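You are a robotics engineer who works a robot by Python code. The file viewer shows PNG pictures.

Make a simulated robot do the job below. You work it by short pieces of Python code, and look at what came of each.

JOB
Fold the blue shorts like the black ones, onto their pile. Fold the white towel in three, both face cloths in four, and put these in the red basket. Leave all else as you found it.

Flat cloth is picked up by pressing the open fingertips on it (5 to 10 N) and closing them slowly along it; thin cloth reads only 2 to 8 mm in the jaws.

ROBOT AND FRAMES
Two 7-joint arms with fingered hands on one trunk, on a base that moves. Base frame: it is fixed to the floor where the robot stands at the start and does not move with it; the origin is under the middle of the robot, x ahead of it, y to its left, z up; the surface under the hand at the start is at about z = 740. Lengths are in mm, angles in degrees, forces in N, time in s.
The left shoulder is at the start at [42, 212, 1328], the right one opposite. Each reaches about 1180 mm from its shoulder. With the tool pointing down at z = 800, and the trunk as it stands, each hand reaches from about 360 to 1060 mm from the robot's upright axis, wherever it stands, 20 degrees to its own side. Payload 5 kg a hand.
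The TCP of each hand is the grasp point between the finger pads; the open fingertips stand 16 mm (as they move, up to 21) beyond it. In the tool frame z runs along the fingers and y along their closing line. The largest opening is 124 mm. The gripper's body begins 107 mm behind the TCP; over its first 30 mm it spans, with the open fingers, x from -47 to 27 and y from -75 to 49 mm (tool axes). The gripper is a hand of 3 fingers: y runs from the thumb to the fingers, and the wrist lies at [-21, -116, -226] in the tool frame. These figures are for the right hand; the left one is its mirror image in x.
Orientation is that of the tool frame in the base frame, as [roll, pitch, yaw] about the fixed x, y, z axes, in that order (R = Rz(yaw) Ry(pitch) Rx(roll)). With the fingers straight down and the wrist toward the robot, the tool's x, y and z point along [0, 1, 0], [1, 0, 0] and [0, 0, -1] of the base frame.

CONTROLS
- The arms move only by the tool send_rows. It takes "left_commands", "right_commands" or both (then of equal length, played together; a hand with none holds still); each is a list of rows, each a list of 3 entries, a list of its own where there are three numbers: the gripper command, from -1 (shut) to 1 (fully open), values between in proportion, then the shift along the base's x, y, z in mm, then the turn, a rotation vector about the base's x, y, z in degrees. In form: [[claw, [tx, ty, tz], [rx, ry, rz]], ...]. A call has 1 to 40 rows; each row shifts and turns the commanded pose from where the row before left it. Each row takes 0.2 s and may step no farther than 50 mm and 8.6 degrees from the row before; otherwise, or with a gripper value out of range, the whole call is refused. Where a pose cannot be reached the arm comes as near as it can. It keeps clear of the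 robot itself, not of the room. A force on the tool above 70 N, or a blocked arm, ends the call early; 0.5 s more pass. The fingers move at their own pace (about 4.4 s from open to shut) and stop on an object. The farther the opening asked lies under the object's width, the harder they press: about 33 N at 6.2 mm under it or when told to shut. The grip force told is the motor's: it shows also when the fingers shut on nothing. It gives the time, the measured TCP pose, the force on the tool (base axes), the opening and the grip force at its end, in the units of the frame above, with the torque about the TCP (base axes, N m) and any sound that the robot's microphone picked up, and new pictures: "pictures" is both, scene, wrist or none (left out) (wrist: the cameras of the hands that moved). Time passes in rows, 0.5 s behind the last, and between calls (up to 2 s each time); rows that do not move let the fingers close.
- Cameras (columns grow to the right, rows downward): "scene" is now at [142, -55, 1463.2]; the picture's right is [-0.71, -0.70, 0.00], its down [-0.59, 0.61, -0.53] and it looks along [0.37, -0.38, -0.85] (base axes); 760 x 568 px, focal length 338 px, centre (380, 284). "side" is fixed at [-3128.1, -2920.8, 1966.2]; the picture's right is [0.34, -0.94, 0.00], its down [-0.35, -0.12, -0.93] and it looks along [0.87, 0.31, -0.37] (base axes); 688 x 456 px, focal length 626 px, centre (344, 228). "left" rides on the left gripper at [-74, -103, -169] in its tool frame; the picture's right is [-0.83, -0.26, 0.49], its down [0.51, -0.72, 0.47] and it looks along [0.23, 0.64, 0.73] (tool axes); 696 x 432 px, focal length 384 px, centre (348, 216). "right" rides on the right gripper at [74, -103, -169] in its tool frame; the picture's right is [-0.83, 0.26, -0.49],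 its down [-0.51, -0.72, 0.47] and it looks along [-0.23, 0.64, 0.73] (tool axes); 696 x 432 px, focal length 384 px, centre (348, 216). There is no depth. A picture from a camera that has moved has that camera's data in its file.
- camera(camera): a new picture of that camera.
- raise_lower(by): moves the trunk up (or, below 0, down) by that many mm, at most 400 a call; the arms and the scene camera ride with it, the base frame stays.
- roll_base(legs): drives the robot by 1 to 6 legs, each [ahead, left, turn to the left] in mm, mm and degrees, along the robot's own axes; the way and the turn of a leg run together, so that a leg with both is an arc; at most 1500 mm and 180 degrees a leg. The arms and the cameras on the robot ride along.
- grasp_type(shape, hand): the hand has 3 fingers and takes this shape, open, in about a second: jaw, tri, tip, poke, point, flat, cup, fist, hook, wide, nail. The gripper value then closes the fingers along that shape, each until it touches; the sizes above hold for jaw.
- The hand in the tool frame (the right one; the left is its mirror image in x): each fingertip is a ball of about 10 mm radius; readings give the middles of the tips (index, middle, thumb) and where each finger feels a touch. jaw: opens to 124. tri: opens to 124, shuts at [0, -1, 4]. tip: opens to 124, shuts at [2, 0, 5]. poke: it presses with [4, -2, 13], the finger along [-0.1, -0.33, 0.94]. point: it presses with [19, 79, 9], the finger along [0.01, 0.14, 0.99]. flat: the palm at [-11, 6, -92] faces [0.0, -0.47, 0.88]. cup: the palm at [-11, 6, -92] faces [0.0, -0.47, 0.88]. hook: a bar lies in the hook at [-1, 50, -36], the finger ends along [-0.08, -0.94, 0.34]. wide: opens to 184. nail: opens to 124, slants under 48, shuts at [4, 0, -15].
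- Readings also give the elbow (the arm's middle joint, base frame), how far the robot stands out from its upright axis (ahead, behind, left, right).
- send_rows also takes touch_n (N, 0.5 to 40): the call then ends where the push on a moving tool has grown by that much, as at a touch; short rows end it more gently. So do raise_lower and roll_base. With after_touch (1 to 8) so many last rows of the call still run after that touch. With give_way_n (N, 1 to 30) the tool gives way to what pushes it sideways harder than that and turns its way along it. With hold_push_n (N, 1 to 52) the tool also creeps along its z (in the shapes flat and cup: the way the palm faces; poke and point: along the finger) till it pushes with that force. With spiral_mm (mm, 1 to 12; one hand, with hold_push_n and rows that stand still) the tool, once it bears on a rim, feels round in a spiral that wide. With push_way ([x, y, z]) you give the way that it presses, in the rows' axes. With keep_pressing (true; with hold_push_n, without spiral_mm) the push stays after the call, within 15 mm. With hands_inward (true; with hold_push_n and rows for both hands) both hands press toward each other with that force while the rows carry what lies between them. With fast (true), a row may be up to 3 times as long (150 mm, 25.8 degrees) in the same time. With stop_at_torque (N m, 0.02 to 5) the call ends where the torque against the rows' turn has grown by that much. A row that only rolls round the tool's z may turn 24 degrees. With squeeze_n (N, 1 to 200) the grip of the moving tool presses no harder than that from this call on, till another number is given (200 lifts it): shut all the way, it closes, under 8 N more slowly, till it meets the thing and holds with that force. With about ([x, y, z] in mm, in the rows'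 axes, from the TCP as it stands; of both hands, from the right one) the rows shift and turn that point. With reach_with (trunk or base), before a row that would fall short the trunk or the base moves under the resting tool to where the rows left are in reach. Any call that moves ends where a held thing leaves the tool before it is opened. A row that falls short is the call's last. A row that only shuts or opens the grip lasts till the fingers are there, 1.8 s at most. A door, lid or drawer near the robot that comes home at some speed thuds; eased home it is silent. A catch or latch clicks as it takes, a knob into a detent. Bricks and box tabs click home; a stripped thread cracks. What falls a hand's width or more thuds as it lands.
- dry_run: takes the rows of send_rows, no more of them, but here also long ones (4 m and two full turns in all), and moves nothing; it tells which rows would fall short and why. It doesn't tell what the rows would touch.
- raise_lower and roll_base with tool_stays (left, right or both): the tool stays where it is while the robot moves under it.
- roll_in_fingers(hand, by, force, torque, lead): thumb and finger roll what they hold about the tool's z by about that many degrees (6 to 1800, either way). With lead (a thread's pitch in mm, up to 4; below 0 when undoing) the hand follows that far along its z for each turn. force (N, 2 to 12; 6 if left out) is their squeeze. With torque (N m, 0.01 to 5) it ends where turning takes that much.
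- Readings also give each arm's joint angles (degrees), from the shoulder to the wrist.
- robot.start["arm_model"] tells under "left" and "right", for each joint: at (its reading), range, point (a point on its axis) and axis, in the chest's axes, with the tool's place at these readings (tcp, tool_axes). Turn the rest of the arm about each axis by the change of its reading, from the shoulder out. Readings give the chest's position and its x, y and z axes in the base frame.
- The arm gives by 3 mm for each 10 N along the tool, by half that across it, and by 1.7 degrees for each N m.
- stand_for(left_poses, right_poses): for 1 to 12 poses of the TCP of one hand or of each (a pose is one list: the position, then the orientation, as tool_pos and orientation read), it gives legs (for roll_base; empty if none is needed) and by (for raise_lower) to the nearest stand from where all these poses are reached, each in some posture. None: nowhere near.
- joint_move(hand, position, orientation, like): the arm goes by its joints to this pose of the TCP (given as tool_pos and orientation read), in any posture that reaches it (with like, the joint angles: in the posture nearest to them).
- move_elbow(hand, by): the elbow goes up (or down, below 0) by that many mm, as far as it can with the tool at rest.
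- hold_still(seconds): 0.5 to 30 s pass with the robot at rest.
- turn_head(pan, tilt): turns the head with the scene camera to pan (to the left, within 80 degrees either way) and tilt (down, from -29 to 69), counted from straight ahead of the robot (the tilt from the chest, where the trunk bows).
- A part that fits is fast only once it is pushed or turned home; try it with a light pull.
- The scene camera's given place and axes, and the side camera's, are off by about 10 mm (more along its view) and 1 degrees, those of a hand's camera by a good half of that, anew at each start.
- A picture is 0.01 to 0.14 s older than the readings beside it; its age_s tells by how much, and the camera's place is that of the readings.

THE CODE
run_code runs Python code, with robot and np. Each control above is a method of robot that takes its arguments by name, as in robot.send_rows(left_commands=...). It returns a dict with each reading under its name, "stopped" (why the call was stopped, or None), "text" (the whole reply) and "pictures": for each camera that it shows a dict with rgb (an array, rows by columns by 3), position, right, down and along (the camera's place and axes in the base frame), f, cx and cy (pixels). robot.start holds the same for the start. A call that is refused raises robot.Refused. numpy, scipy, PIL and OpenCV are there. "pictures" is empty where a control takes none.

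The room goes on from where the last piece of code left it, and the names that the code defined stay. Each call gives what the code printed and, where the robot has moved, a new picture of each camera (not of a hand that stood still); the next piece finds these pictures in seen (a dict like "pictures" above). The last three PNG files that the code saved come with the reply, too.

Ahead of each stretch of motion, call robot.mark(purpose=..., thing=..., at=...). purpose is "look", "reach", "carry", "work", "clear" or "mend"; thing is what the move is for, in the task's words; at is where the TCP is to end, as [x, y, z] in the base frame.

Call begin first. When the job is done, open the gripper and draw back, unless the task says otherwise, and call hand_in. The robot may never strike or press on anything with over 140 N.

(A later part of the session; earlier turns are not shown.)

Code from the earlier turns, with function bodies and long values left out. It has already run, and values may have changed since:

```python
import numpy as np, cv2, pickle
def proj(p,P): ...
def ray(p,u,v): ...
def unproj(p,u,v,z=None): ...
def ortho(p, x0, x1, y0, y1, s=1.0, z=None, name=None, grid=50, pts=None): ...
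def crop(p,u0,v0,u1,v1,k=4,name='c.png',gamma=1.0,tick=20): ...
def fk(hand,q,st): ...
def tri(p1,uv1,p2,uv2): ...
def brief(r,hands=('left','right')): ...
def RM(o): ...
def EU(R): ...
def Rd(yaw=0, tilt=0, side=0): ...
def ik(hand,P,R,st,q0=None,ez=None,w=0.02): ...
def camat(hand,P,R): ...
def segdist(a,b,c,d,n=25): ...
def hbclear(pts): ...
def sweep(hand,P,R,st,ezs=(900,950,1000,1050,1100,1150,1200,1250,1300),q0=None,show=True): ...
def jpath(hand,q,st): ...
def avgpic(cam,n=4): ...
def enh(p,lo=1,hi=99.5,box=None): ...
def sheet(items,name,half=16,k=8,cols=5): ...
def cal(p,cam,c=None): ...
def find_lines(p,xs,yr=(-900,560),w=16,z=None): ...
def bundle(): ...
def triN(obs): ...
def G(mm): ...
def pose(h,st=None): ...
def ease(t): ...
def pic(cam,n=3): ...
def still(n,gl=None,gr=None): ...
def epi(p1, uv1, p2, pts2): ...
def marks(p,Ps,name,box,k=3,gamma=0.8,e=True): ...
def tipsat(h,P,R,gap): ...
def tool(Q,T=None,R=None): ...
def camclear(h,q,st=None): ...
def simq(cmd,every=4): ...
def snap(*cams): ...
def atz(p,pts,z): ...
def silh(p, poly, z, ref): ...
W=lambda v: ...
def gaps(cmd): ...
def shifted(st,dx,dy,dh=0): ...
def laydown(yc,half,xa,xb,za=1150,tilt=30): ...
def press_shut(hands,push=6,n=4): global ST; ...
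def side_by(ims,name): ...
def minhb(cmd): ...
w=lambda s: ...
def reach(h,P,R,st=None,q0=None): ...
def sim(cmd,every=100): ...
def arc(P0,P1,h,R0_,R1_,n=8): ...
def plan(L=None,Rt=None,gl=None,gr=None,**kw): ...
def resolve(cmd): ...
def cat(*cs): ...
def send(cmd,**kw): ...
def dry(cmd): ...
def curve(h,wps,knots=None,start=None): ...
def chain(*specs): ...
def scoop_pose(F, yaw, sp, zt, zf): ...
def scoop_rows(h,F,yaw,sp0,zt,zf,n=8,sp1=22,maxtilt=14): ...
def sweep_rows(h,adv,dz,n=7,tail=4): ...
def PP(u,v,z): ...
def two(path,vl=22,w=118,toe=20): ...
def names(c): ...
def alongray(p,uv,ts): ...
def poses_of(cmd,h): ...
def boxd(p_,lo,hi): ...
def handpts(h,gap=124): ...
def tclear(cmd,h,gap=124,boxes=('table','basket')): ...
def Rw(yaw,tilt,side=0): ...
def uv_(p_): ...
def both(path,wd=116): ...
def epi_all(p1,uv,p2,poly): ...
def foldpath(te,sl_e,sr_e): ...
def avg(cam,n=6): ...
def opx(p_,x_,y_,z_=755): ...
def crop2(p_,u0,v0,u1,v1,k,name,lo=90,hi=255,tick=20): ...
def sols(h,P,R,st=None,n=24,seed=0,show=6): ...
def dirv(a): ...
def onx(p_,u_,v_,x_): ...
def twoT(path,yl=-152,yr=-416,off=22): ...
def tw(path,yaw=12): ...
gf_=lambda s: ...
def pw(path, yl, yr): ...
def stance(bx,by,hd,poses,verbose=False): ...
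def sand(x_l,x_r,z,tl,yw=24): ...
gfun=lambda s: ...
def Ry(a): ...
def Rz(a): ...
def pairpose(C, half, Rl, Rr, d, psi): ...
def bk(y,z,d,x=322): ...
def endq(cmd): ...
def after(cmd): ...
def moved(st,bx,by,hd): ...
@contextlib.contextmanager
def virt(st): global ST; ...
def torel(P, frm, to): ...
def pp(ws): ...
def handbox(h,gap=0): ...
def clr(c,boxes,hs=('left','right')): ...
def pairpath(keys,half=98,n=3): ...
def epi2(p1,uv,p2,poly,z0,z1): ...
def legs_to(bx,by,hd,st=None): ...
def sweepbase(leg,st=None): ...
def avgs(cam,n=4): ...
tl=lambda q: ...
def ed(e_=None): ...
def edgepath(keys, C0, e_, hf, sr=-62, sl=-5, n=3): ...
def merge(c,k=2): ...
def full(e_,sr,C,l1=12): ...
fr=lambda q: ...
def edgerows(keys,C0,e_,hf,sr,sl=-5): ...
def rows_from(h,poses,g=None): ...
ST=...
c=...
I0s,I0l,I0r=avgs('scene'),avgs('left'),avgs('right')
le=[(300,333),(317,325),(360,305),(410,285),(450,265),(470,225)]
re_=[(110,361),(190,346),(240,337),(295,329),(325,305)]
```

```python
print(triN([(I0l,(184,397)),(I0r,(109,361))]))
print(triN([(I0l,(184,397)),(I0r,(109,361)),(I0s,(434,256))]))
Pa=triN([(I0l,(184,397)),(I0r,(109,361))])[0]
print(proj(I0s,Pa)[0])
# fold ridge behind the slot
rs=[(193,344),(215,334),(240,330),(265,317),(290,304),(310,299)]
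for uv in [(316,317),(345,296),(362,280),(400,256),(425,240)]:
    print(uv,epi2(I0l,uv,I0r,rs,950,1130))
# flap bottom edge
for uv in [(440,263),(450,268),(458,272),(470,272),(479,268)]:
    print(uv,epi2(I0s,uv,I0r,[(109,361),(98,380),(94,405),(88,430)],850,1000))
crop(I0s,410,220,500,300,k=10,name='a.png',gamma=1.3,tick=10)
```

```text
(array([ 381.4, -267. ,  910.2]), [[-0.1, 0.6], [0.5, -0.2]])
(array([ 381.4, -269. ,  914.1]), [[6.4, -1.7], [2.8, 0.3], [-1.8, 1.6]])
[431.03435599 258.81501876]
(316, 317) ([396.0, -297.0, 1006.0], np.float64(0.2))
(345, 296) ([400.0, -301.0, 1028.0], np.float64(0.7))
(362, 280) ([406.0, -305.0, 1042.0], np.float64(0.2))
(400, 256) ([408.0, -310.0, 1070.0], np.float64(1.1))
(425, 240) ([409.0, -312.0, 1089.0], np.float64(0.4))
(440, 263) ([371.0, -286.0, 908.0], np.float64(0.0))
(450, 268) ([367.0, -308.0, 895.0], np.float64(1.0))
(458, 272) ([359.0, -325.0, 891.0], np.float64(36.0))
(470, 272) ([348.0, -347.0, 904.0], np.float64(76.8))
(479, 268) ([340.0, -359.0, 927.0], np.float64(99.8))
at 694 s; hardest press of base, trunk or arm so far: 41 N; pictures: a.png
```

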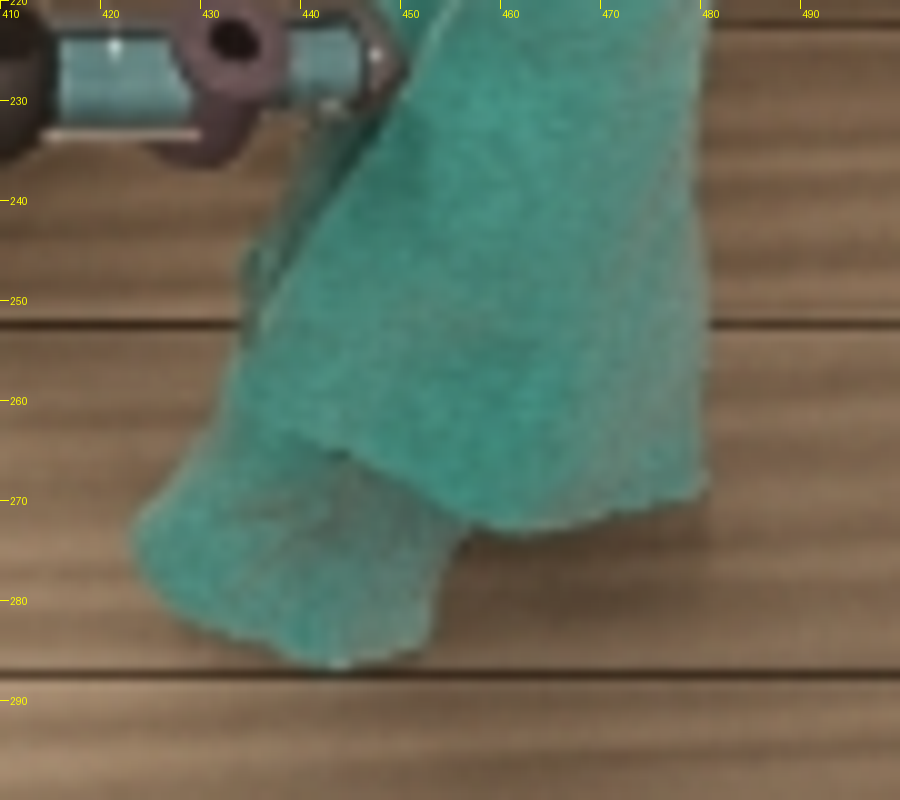

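```python
Rh=Rw(0,0,-82)
def Ftcp(F,R,gap): return np.array(F,float)-R@np.array([3.5,gap/2+10,4.5])
path=[(Ftcp(F,Rh,44),Rh) for F in [(392,-290,1062),(399,-312,1066),(402,-327,1060),(401,-328,1040)]]
c=plan(L=path,v=14)
ok=sim(c,4)
if ok:
    robot.mark(purpose='reach',thing='teal face cloth, second corner',at=path[-1][0].round().tolist())
    send(c)
    I1s,I1l,I1r=snap('scene','left','right')
    side_by([crop(I1s,380,130,520,310,k=4,name='a.png',gamma=0.9),crop(I1l,240,130,520,400,k=3,name='b.png',gamma=0.8)],'a.png')
    crop(I1r,0,180,400,432,k=3,name='b.png',gamma=1.0)
```

```text
left 3 [ 360. -286. 1066.] [ 40.  27. -40. 117.  41. -29.  82.] elb [-36. 252. 933.]
   left 7 [ 370. -324. 1056.] [ 41.  22. -41. 113.  38. -29.  82.] elb [-26. 214. 921.]
   left 9 [ 369. -324. 1044.] [ 40.  23. -42. 112.  38. -28.  81.] elb [-30. 216. 920.]
  rows 10 {'err': 0, 'hb': 257, 'arms': 19, 'cam': 63, 'low': 122}
t 696.4 stopped: None | base [-271.0, -161.4, -0.2] chest [-246.9, -157.8, 1332.8]
  left pos [368.8, -324.2, 1043.5] ori [179.3, 82.2, 89.7] F [0.2, 1.0, 0.0] gap 44.0 gf 0.0 elb [-32.1, 214.1, 918.0] q [39.7, 22.5, -41.7, 112.5, 37.6, -27.8, 81.4]
  > left joints allow a turn about the tool's z of: [360.0, -130.0]
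  > hardest press of base, trunk or arm so far: 41 N
  > stops so far: 1
at 697 s; hardest press of base, trunk or arm so far: 41 N; pictures: scene, left, side, a.png, b.png
```

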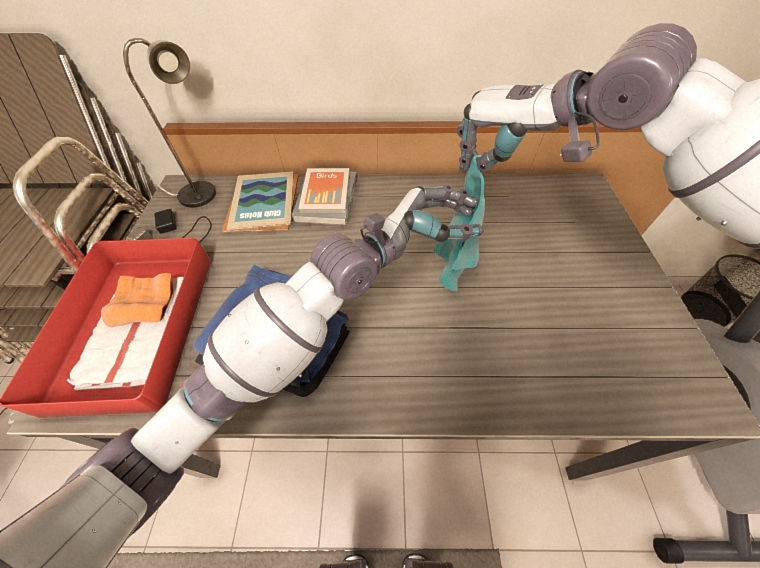

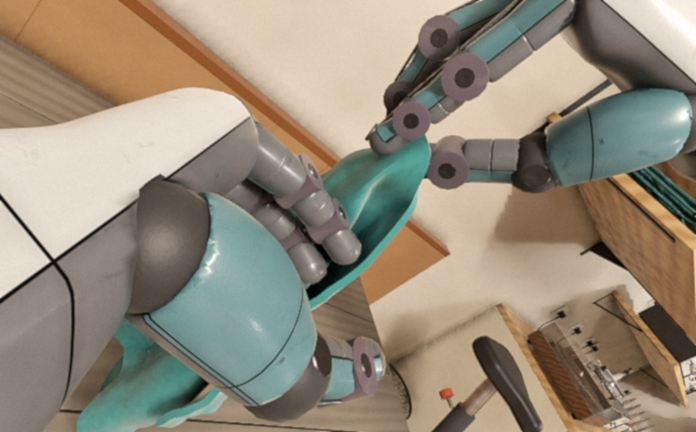

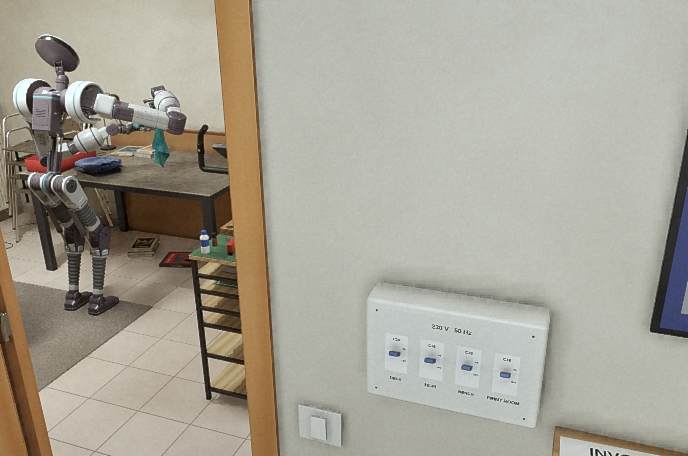

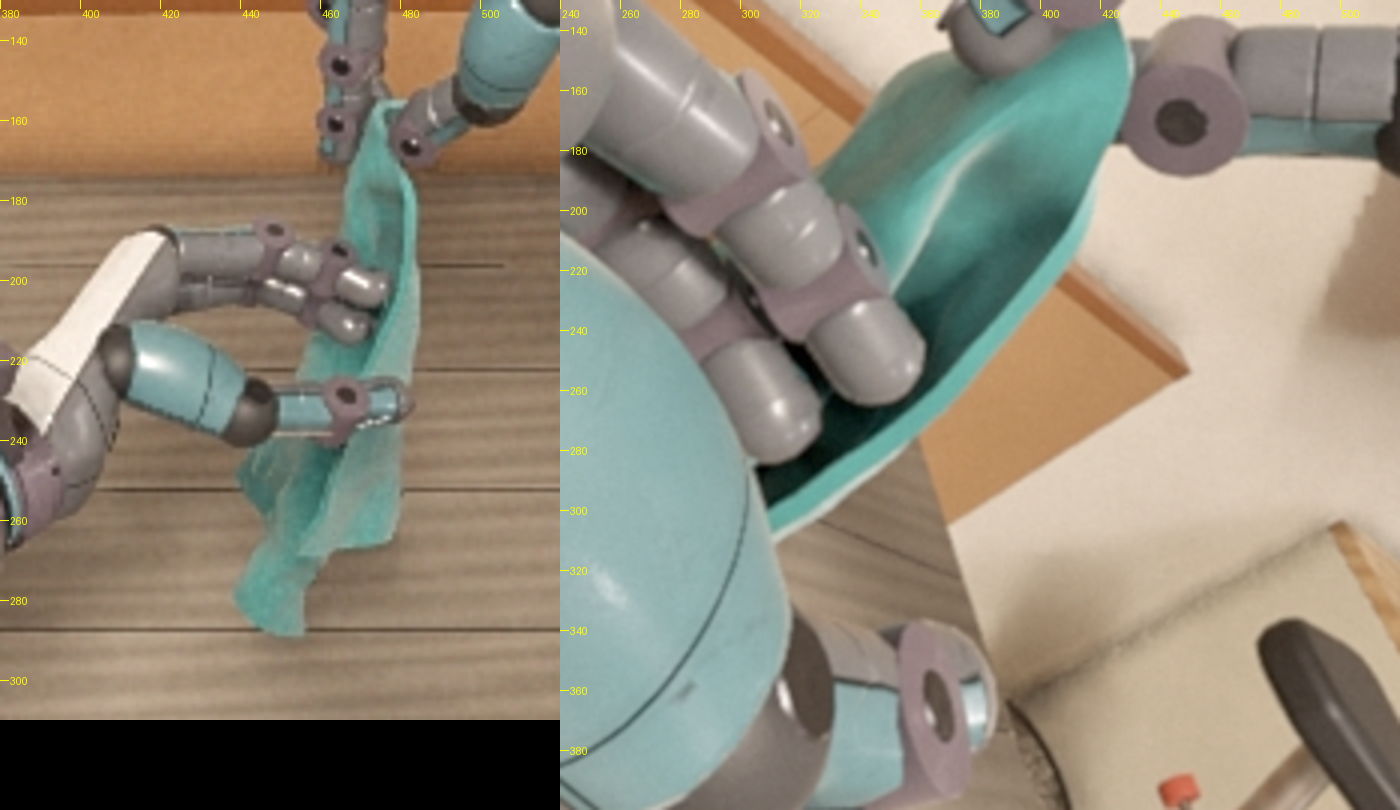

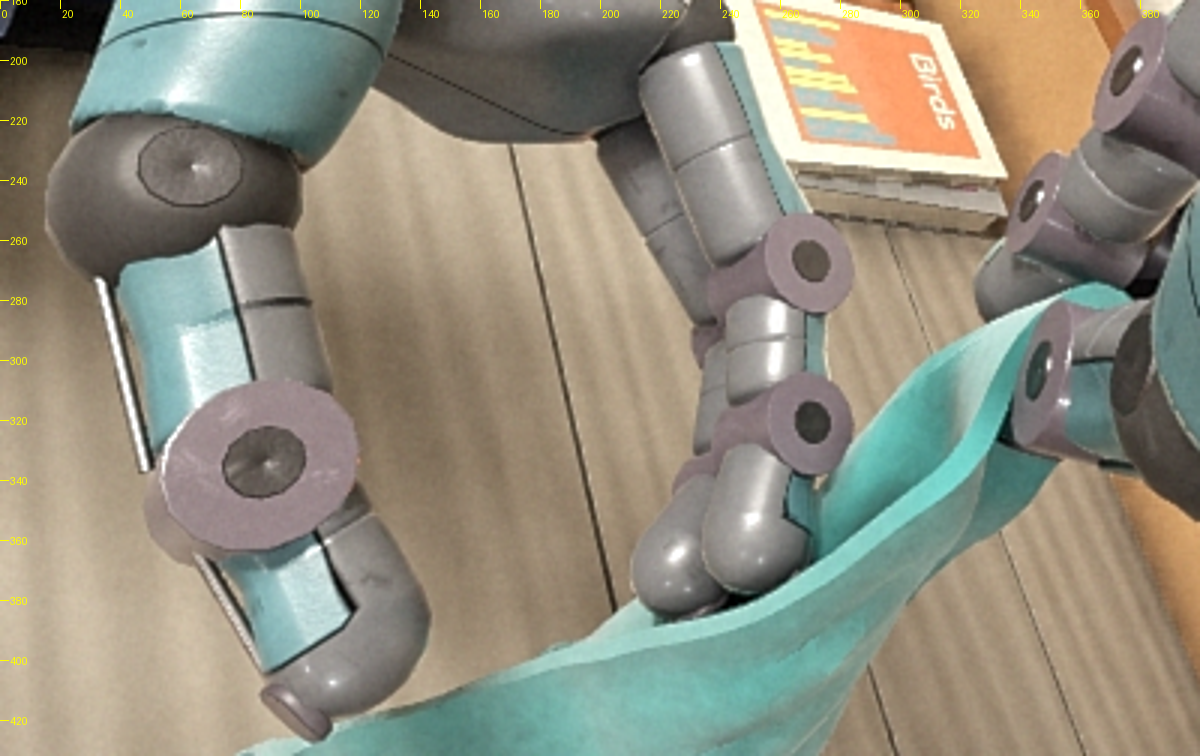

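```python
I1s,I1l,I1r=avgs('scene'),avgs('left'),avgs('right')
crop(I1s,420,190,500,300,k=9,name='a.png',gamma=1.2,tick=10)
crop(I1l,60,300,280,432,k=5,name='b.png',gamma=1.0)
crop(I1r,40,340,320,432,k=5,name='c.png',gamma=1.2)
```

```text
at 701 s; hardest press of base, trunk or arm so far: 41 N; pictures: a.png, b.png, c.png
```

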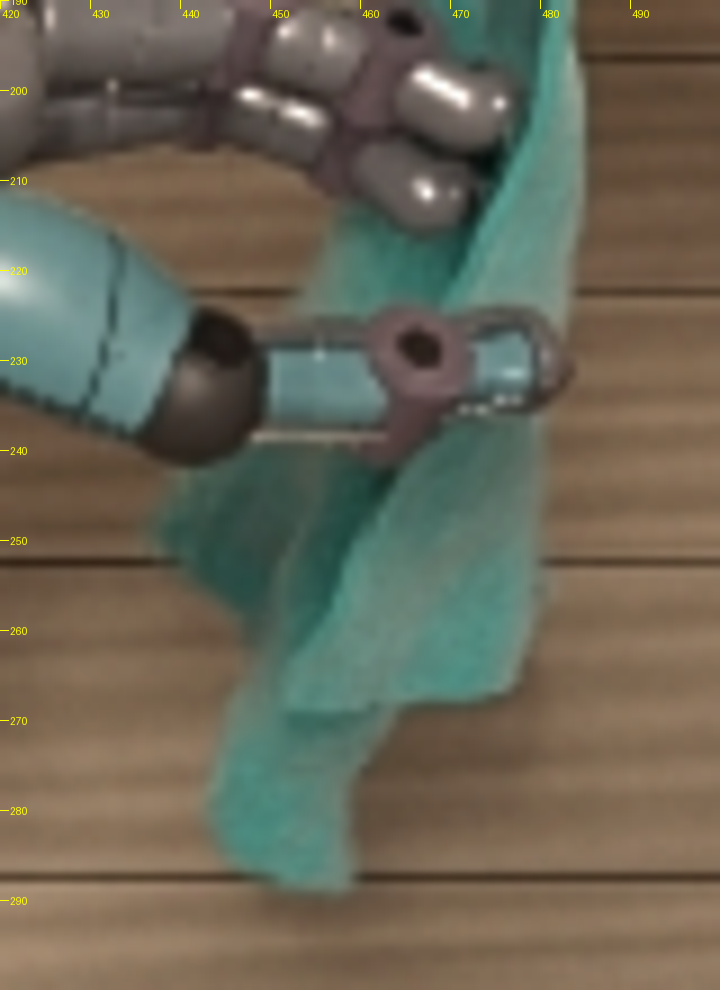

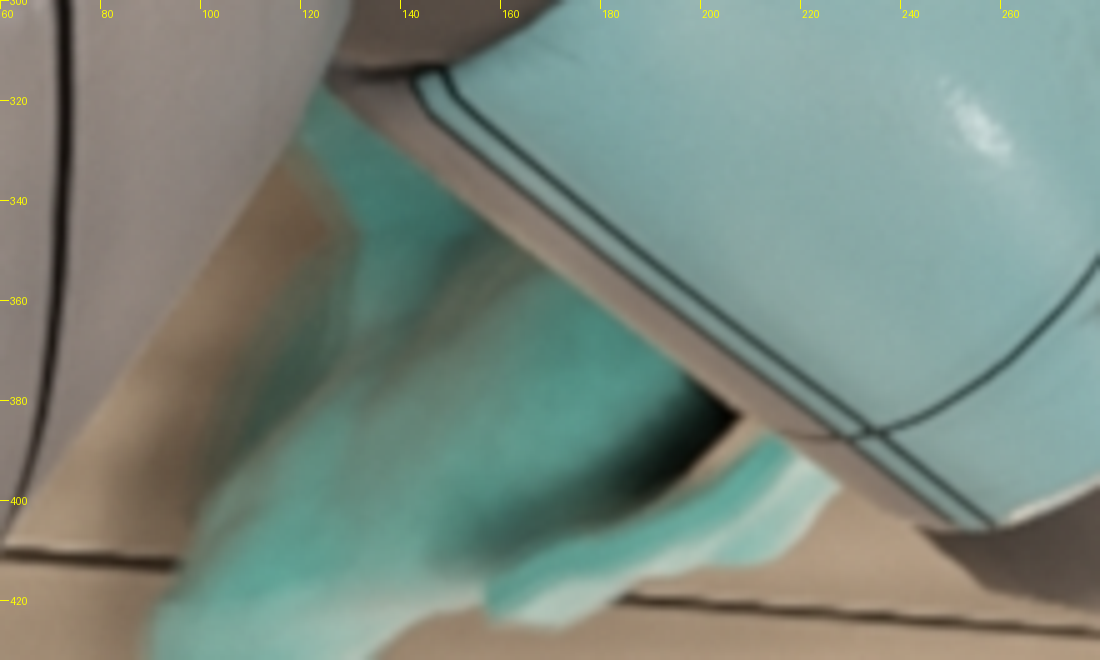

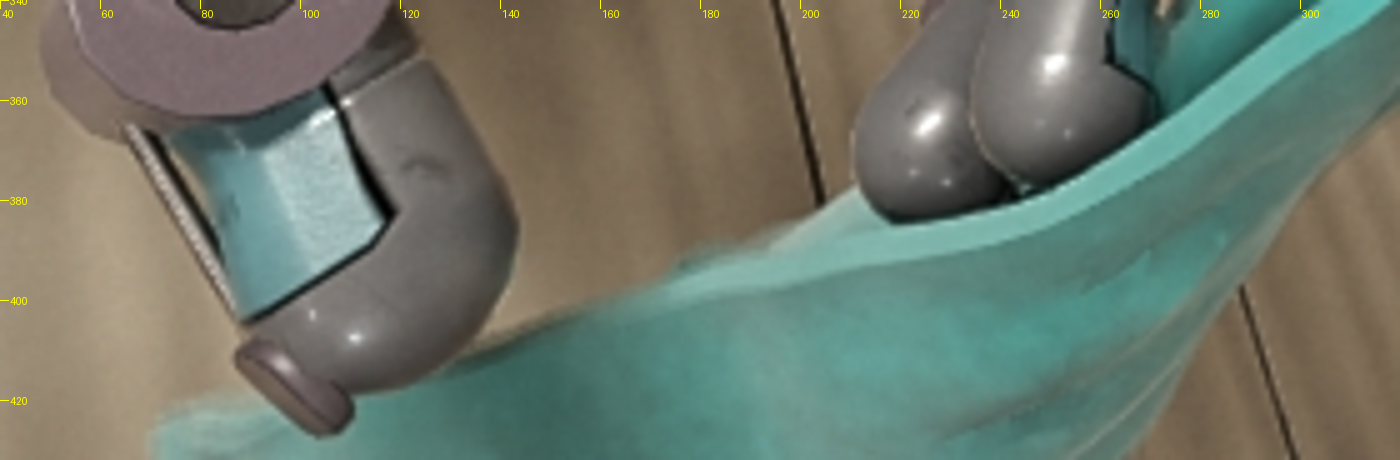

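```python
print(triN([(I1l,(157,420)),(I1s,(451.5,268.5))]))
Pa=triN([(I1l,(157,420)),(I1s,(451.5,268.5))])[0];print(proj(I1r,Pa)[0])
le=[(157,420),(180,410),(200,400),(215,388),(308,302),(340,282),(370,258),(400,222),(416,195)]
re_=[(85,421),(125,415),(150,404),(180,397),(215,389),(245,381),(275,364),(305,343),(325,315)]
for uv in [(456,258),(459,249),(464,241),(471,219),(476,209),(479,200),(481,188)]:
    print(uv,epi2(I1s,uv,I1l,le,880,1130),epi2(I1s,uv,I1r,re_,880,1130))
for uv in [(463,268),(470,268),(476,267)]:
    print(uv,epi2(I1s,uv,I1l,[(157,423),(172,425),(190,416),(212,412),(227,397)],850,1000))
print([t.round() for t in tipsat('left',*pose('left'),44)])
print(triN([(I1l,(342,248)),(I1r,(251,359)),(I1s,(472,201))]),triN([(I1l,(310,268)),(I1r,(227,368)),(I1s,(467,211))]))
```

```text
(array([ 357.4, -308.2,  904.9]), [[0.9, -0.7], [-0.2, 0.2]])
[ 74.89984911 431.01800626]
(456, 258) ([355.0, -311.0, 943.0], np.float64(0.0)) ([356.0, -312.0, 941.0], np.float64(0.1))
(459, 249) ([360.0, -314.0, 964.0], np.float64(0.2)) ([368.0, -317.0, 956.0], np.float64(0.1))
(464, 241) ([370.0, -324.0, 976.0], np.float64(0.1)) ([365.0, -322.0, 982.0], np.float64(0.2))
(471, 219) ([382.0, -330.0, 1024.0], np.float64(0.1)) ([384.0, -330.0, 1022.0], np.float64(0.1))
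(476, 209) ([385.0, -335.0, 1045.0], np.float64(0.2)) ([386.0, -335.0, 1044.0], np.float64(0.1))
(479, 200) ([389.0, -337.0, 1063.0], np.float64(0.2)) ([390.0, -338.0, 1062.0], np.float64(0.1))
(481, 188) ([396.0, -337.0, 1084.0], np.float64(0.3)) ([395.0, -337.0, 1084.0], np.float64(0.1))
(463, 268) ([362.0, -335.0, 900.0], np.float64(0.2))
(470, 268) ([368.0, -352.0, 893.0], np.float64(0.0))
(476, 267) ([377.0, -369.0, 884.0], np.float64(0.2))
[array([ 401., -329., 1052.]), array([ 401., -327., 1027.]), array([ 337., -327., 1043.])]
(array([ 397.9, -327.2, 1052.5]), [[1.2, 0.0], [1.2, 0.6], [-0.6, 0.4]]) (array([ 396.8, -323. , 1029.8]), [[0.6, -0.5], [0.2, 0.3], [-0.2, 0.2]])
at 701 s; hardest press of base, trunk or arm so far: 41 N; pictures: none, as the robot has not moved
```

```python
path=[(Ftcp(F,Rh,44),Rh) for F in [(398,-334,1010),(388,-337,975),(381,-332,948)]]
c=plan(L=path,v=16)
ok=sim(c,4)
if ok:
    robot.mark(purpose='reach',thing='teal face cloth, second corner',at=path[-1][0].round().tolist())
    send(c)
    I2s,I2l,I2r=avgs('scene'),avgs('left'),avgs('right')
    side_by([crop(I2s,380,150,520,320,k=5,name='a.png',gamma=1.0),crop(I2l,200,130,460,430,k=3,name='b.png',gamma=0.8)],'a.png')
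    crop(I2r,0,220,400,432,k=3,name='b.png',gamma=1.0)
```

```text
left 3 [ 362. -332.  997.] [ 38.  23. -44. 109.  38. -23.  79.] elb [-45. 215. 913.]
   left 7 [ 349. -328.  952.] [ 36.  24. -47. 107.  38. -17.  77.] elb [-61. 225. 910.]
  rows 8 {'err': 0, 'hb': 256, 'arms': 34, 'cam': 68, 'low': 109}
t 703.4 stopped: None | base [-271.0, -161.4, -0.2] chest [-246.8, -157.7, 1332.8]
  left pos [349.6, -328.7, 952.3] ori [179.9, 81.7, 89.8] F [0.4, 1.2, 0.2] gap 44.0 gf 0.0 elb [-61.9, 222.9, 909.0] q [36.0, 23.9, -46.3, 106.8, 39.0, -17.9, 76.2]
  > left joints allow a turn about the tool's z of: [360.0, -140.0]
  > hardest press of base, trunk or arm so far: 41 N
  > stops so far: 1
at 705 s; hardest press of base, trunk or arm so far: 41 N; pictures: scene, left, side, a.png, b.png
```

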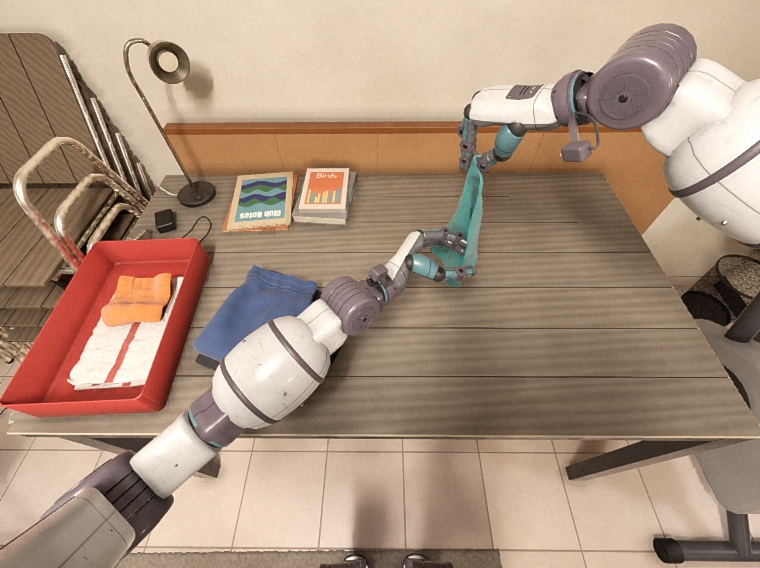

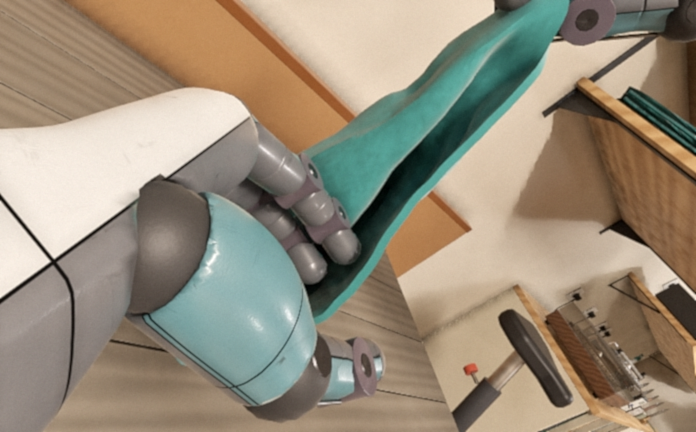

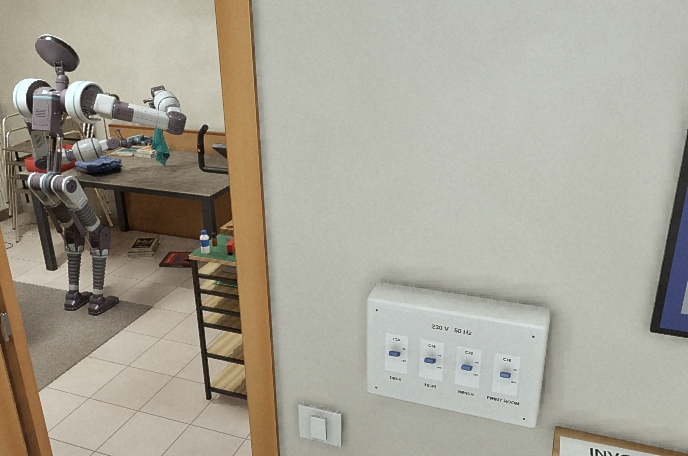

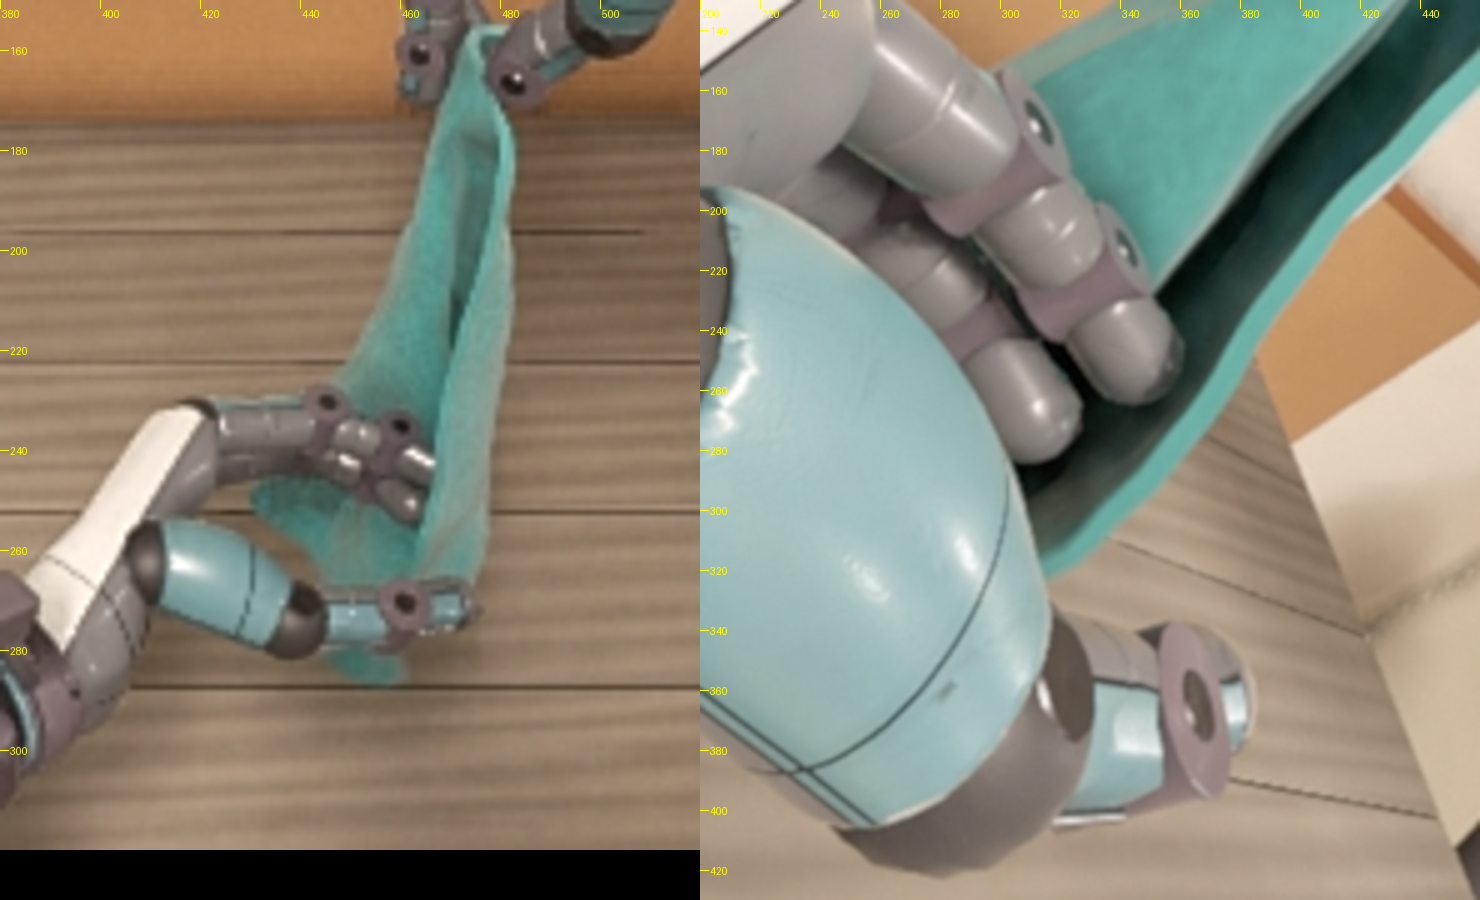

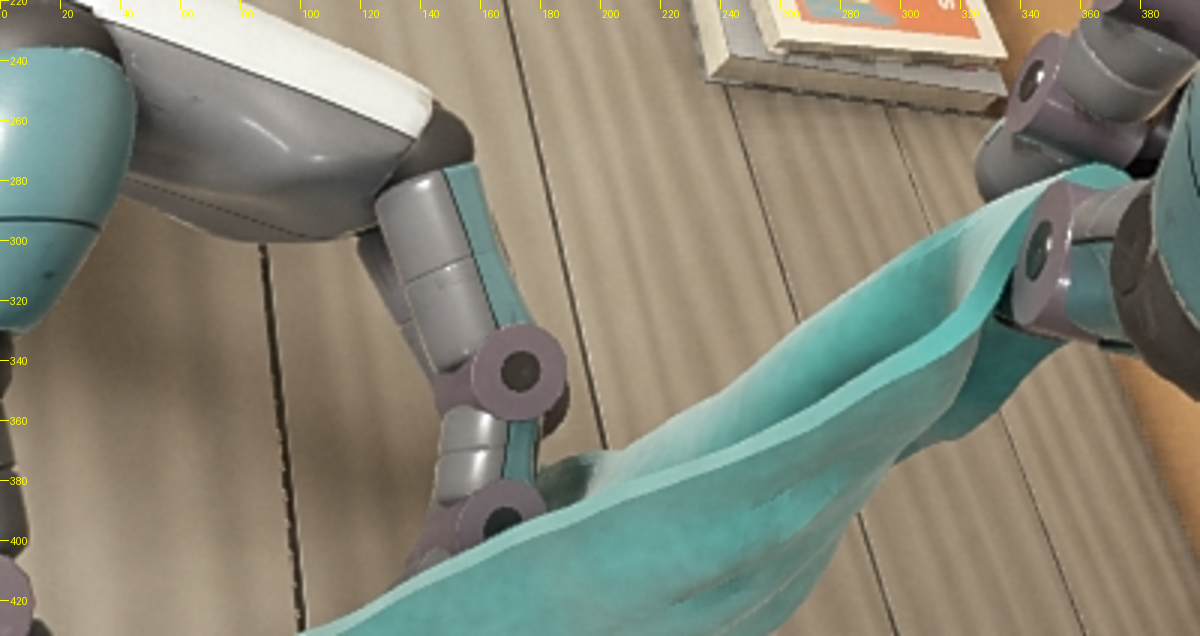

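```python
le=[(290,335),(316,319),(330,309),(350,290),(368,267),(385,238),(412,200),(445,167),(500,105),(540,65)]
re_=[(60,445),(105,430),(135,414),(165,398),(200,383),(235,371),(270,356),(305,334),(325,315)]
for uv in [(463,263),(465,255),(467,245),(468,235),(470,222),(473,210),(477,198),(480,186)]:
    print(uv,epi2(I2s,uv,I2l,le,880,1130),epi2(I2s,uv,I2r,re_,880,1130))
for uv in le[1:6]:
    print(uv,epi2(I2l,uv,I2r,re_,880,1130))
print([t.round() for t in tipsat('left',*pose('left'),44)])
crop(I2s,440,230,490,295,k=14,name='a.png',gamma=1.2,tick=10)
crop(I2l,140,280,400,432,k=5,name='b.png',gamma=0.8)
```

```text
(463, 263) ([344.0, -325.0, 940.0], np.float64(0.1)) ([337.0, -322.0, 948.0], np.float64(0.9))
(465, 255) ([347.0, -325.0, 960.0], np.float64(0.3)) ([345.0, -324.0, 963.0], np.float64(0.0))
(467, 245) ([357.0, -327.0, 978.0], np.float64(0.4)) ([354.0, -326.0, 982.0], np.float64(0.2))
(468, 235) ([367.0, -327.0, 996.0], np.float64(0.0)) ([363.0, -326.0, 1000.0], np.float64(0.2))
(470, 222) ([376.0, -327.0, 1022.0], np.float64(0.3)) ([374.0, -327.0, 1023.0], np.float64(0.1))
(473, 210) ([383.0, -329.0, 1044.0], np.float64(0.1)) ([383.0, -329.0, 1044.0], np.float64(0.3))
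(477, 198) ([393.0, -334.0, 1064.0], np.float64(0.0)) ([389.0, -333.0, 1068.0], np.float64(0.1))
(480, 186) ([400.0, -336.0, 1085.0], np.float64(0.0)) ([393.0, -334.0, 1090.0], np.float64(0.1))
(316, 319) ([341.0, -320.0, 939.0], np.float64(0.4))
(330, 309) ([342.0, -322.0, 948.0], np.float64(0.4))
(350, 290) ([347.0, -324.0, 962.0], np.float64(0.2))
(368, 267) ([353.0, -325.0, 975.0], np.float64(0.4))
(385, 238) ([362.0, -325.0, 990.0], np.float64(0.0))
[array([ 382., -334.,  961.]), array([ 382., -331.,  936.]), array([ 318., -332.,  952.])]
at 705 s; hardest press of base, trunk or arm so far: 41 N; pictures: a.png, b.png
```

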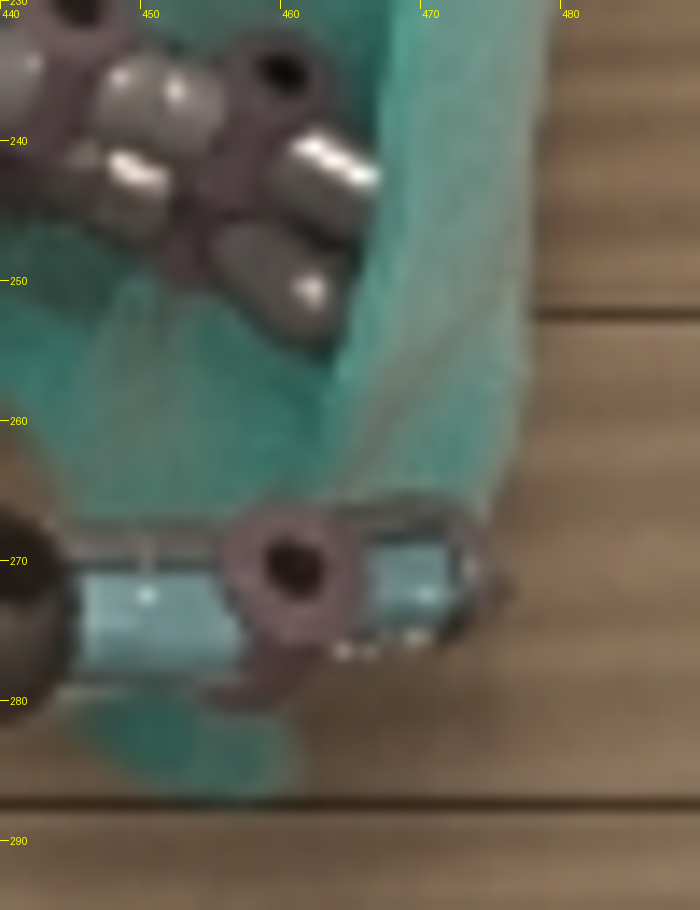

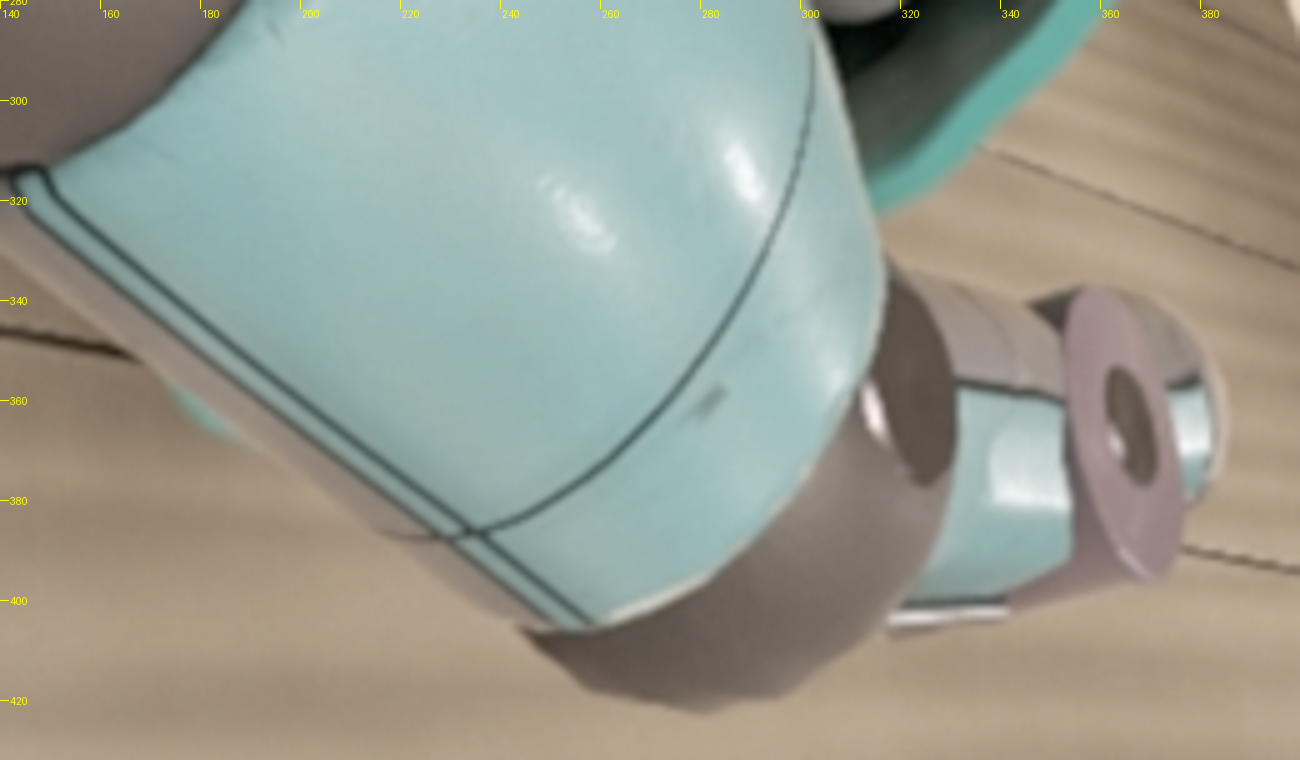

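```python
path=[((350,-334,934),Rh)]
c=plan(L=path,gl=G(18),v=5,tail=2)
ok=sim(c,10)
if ok:
    robot.mark(purpose='reach',thing='teal face cloth, second corner',at=[350,-334,934])
    send(c)
    I3s,I3l,I3r=avgs('scene'),avgs('left'),avgs('right')
    side_by([crop(I3s,400,200,500,320,k=7,name='a.png',gamma=1.0),crop(I3l,200,130,460,430,k=3,name='b.png',gamma=0.8)],'a.png')
    crop(I3r,0,220,400,432,k=3,name='b.png',gamma=1.0)
    print(ST['left_fingertips'])
```

```text
left 7 [ 350. -334.  934.] [ 36.  24. -48. 105.  39. -15.  75.] elb [-62. 220. 908.]
  rows 8 {'err': 0, 'hb': 256, 'arms': 114, 'cam': 81, 'low': 97}
t 706.9 stopped: None | base [-271.0, -161.4, -0.2] chest [-246.9, -157.6, 1332.8]
  left pos [349.8, -333.4, 933.7] ori [179.3, 82.2, 89.2] F [0.1, 0.9, 0.1] gap 11.1 gf 3.2 elb [-62.0, 221.0, 907.9] q [36.0, 23.7, -47.8, 104.5, 39.8, -15.0, 75.1]
  > left joints allow a turn about the tool's z of: [360.0, -150.0]
  > hardest press of base, trunk or arm so far: 41 N
  > stops so far: 1
[[-8.4, 11.4, 4.0], [15.1, 14.2, 3.5], [-1.1, -10.9, 2.3]]
at 709 s; hardest press of base, trunk or arm so far: 41 N; pictures: scene, left, side, a.png, b.png
```

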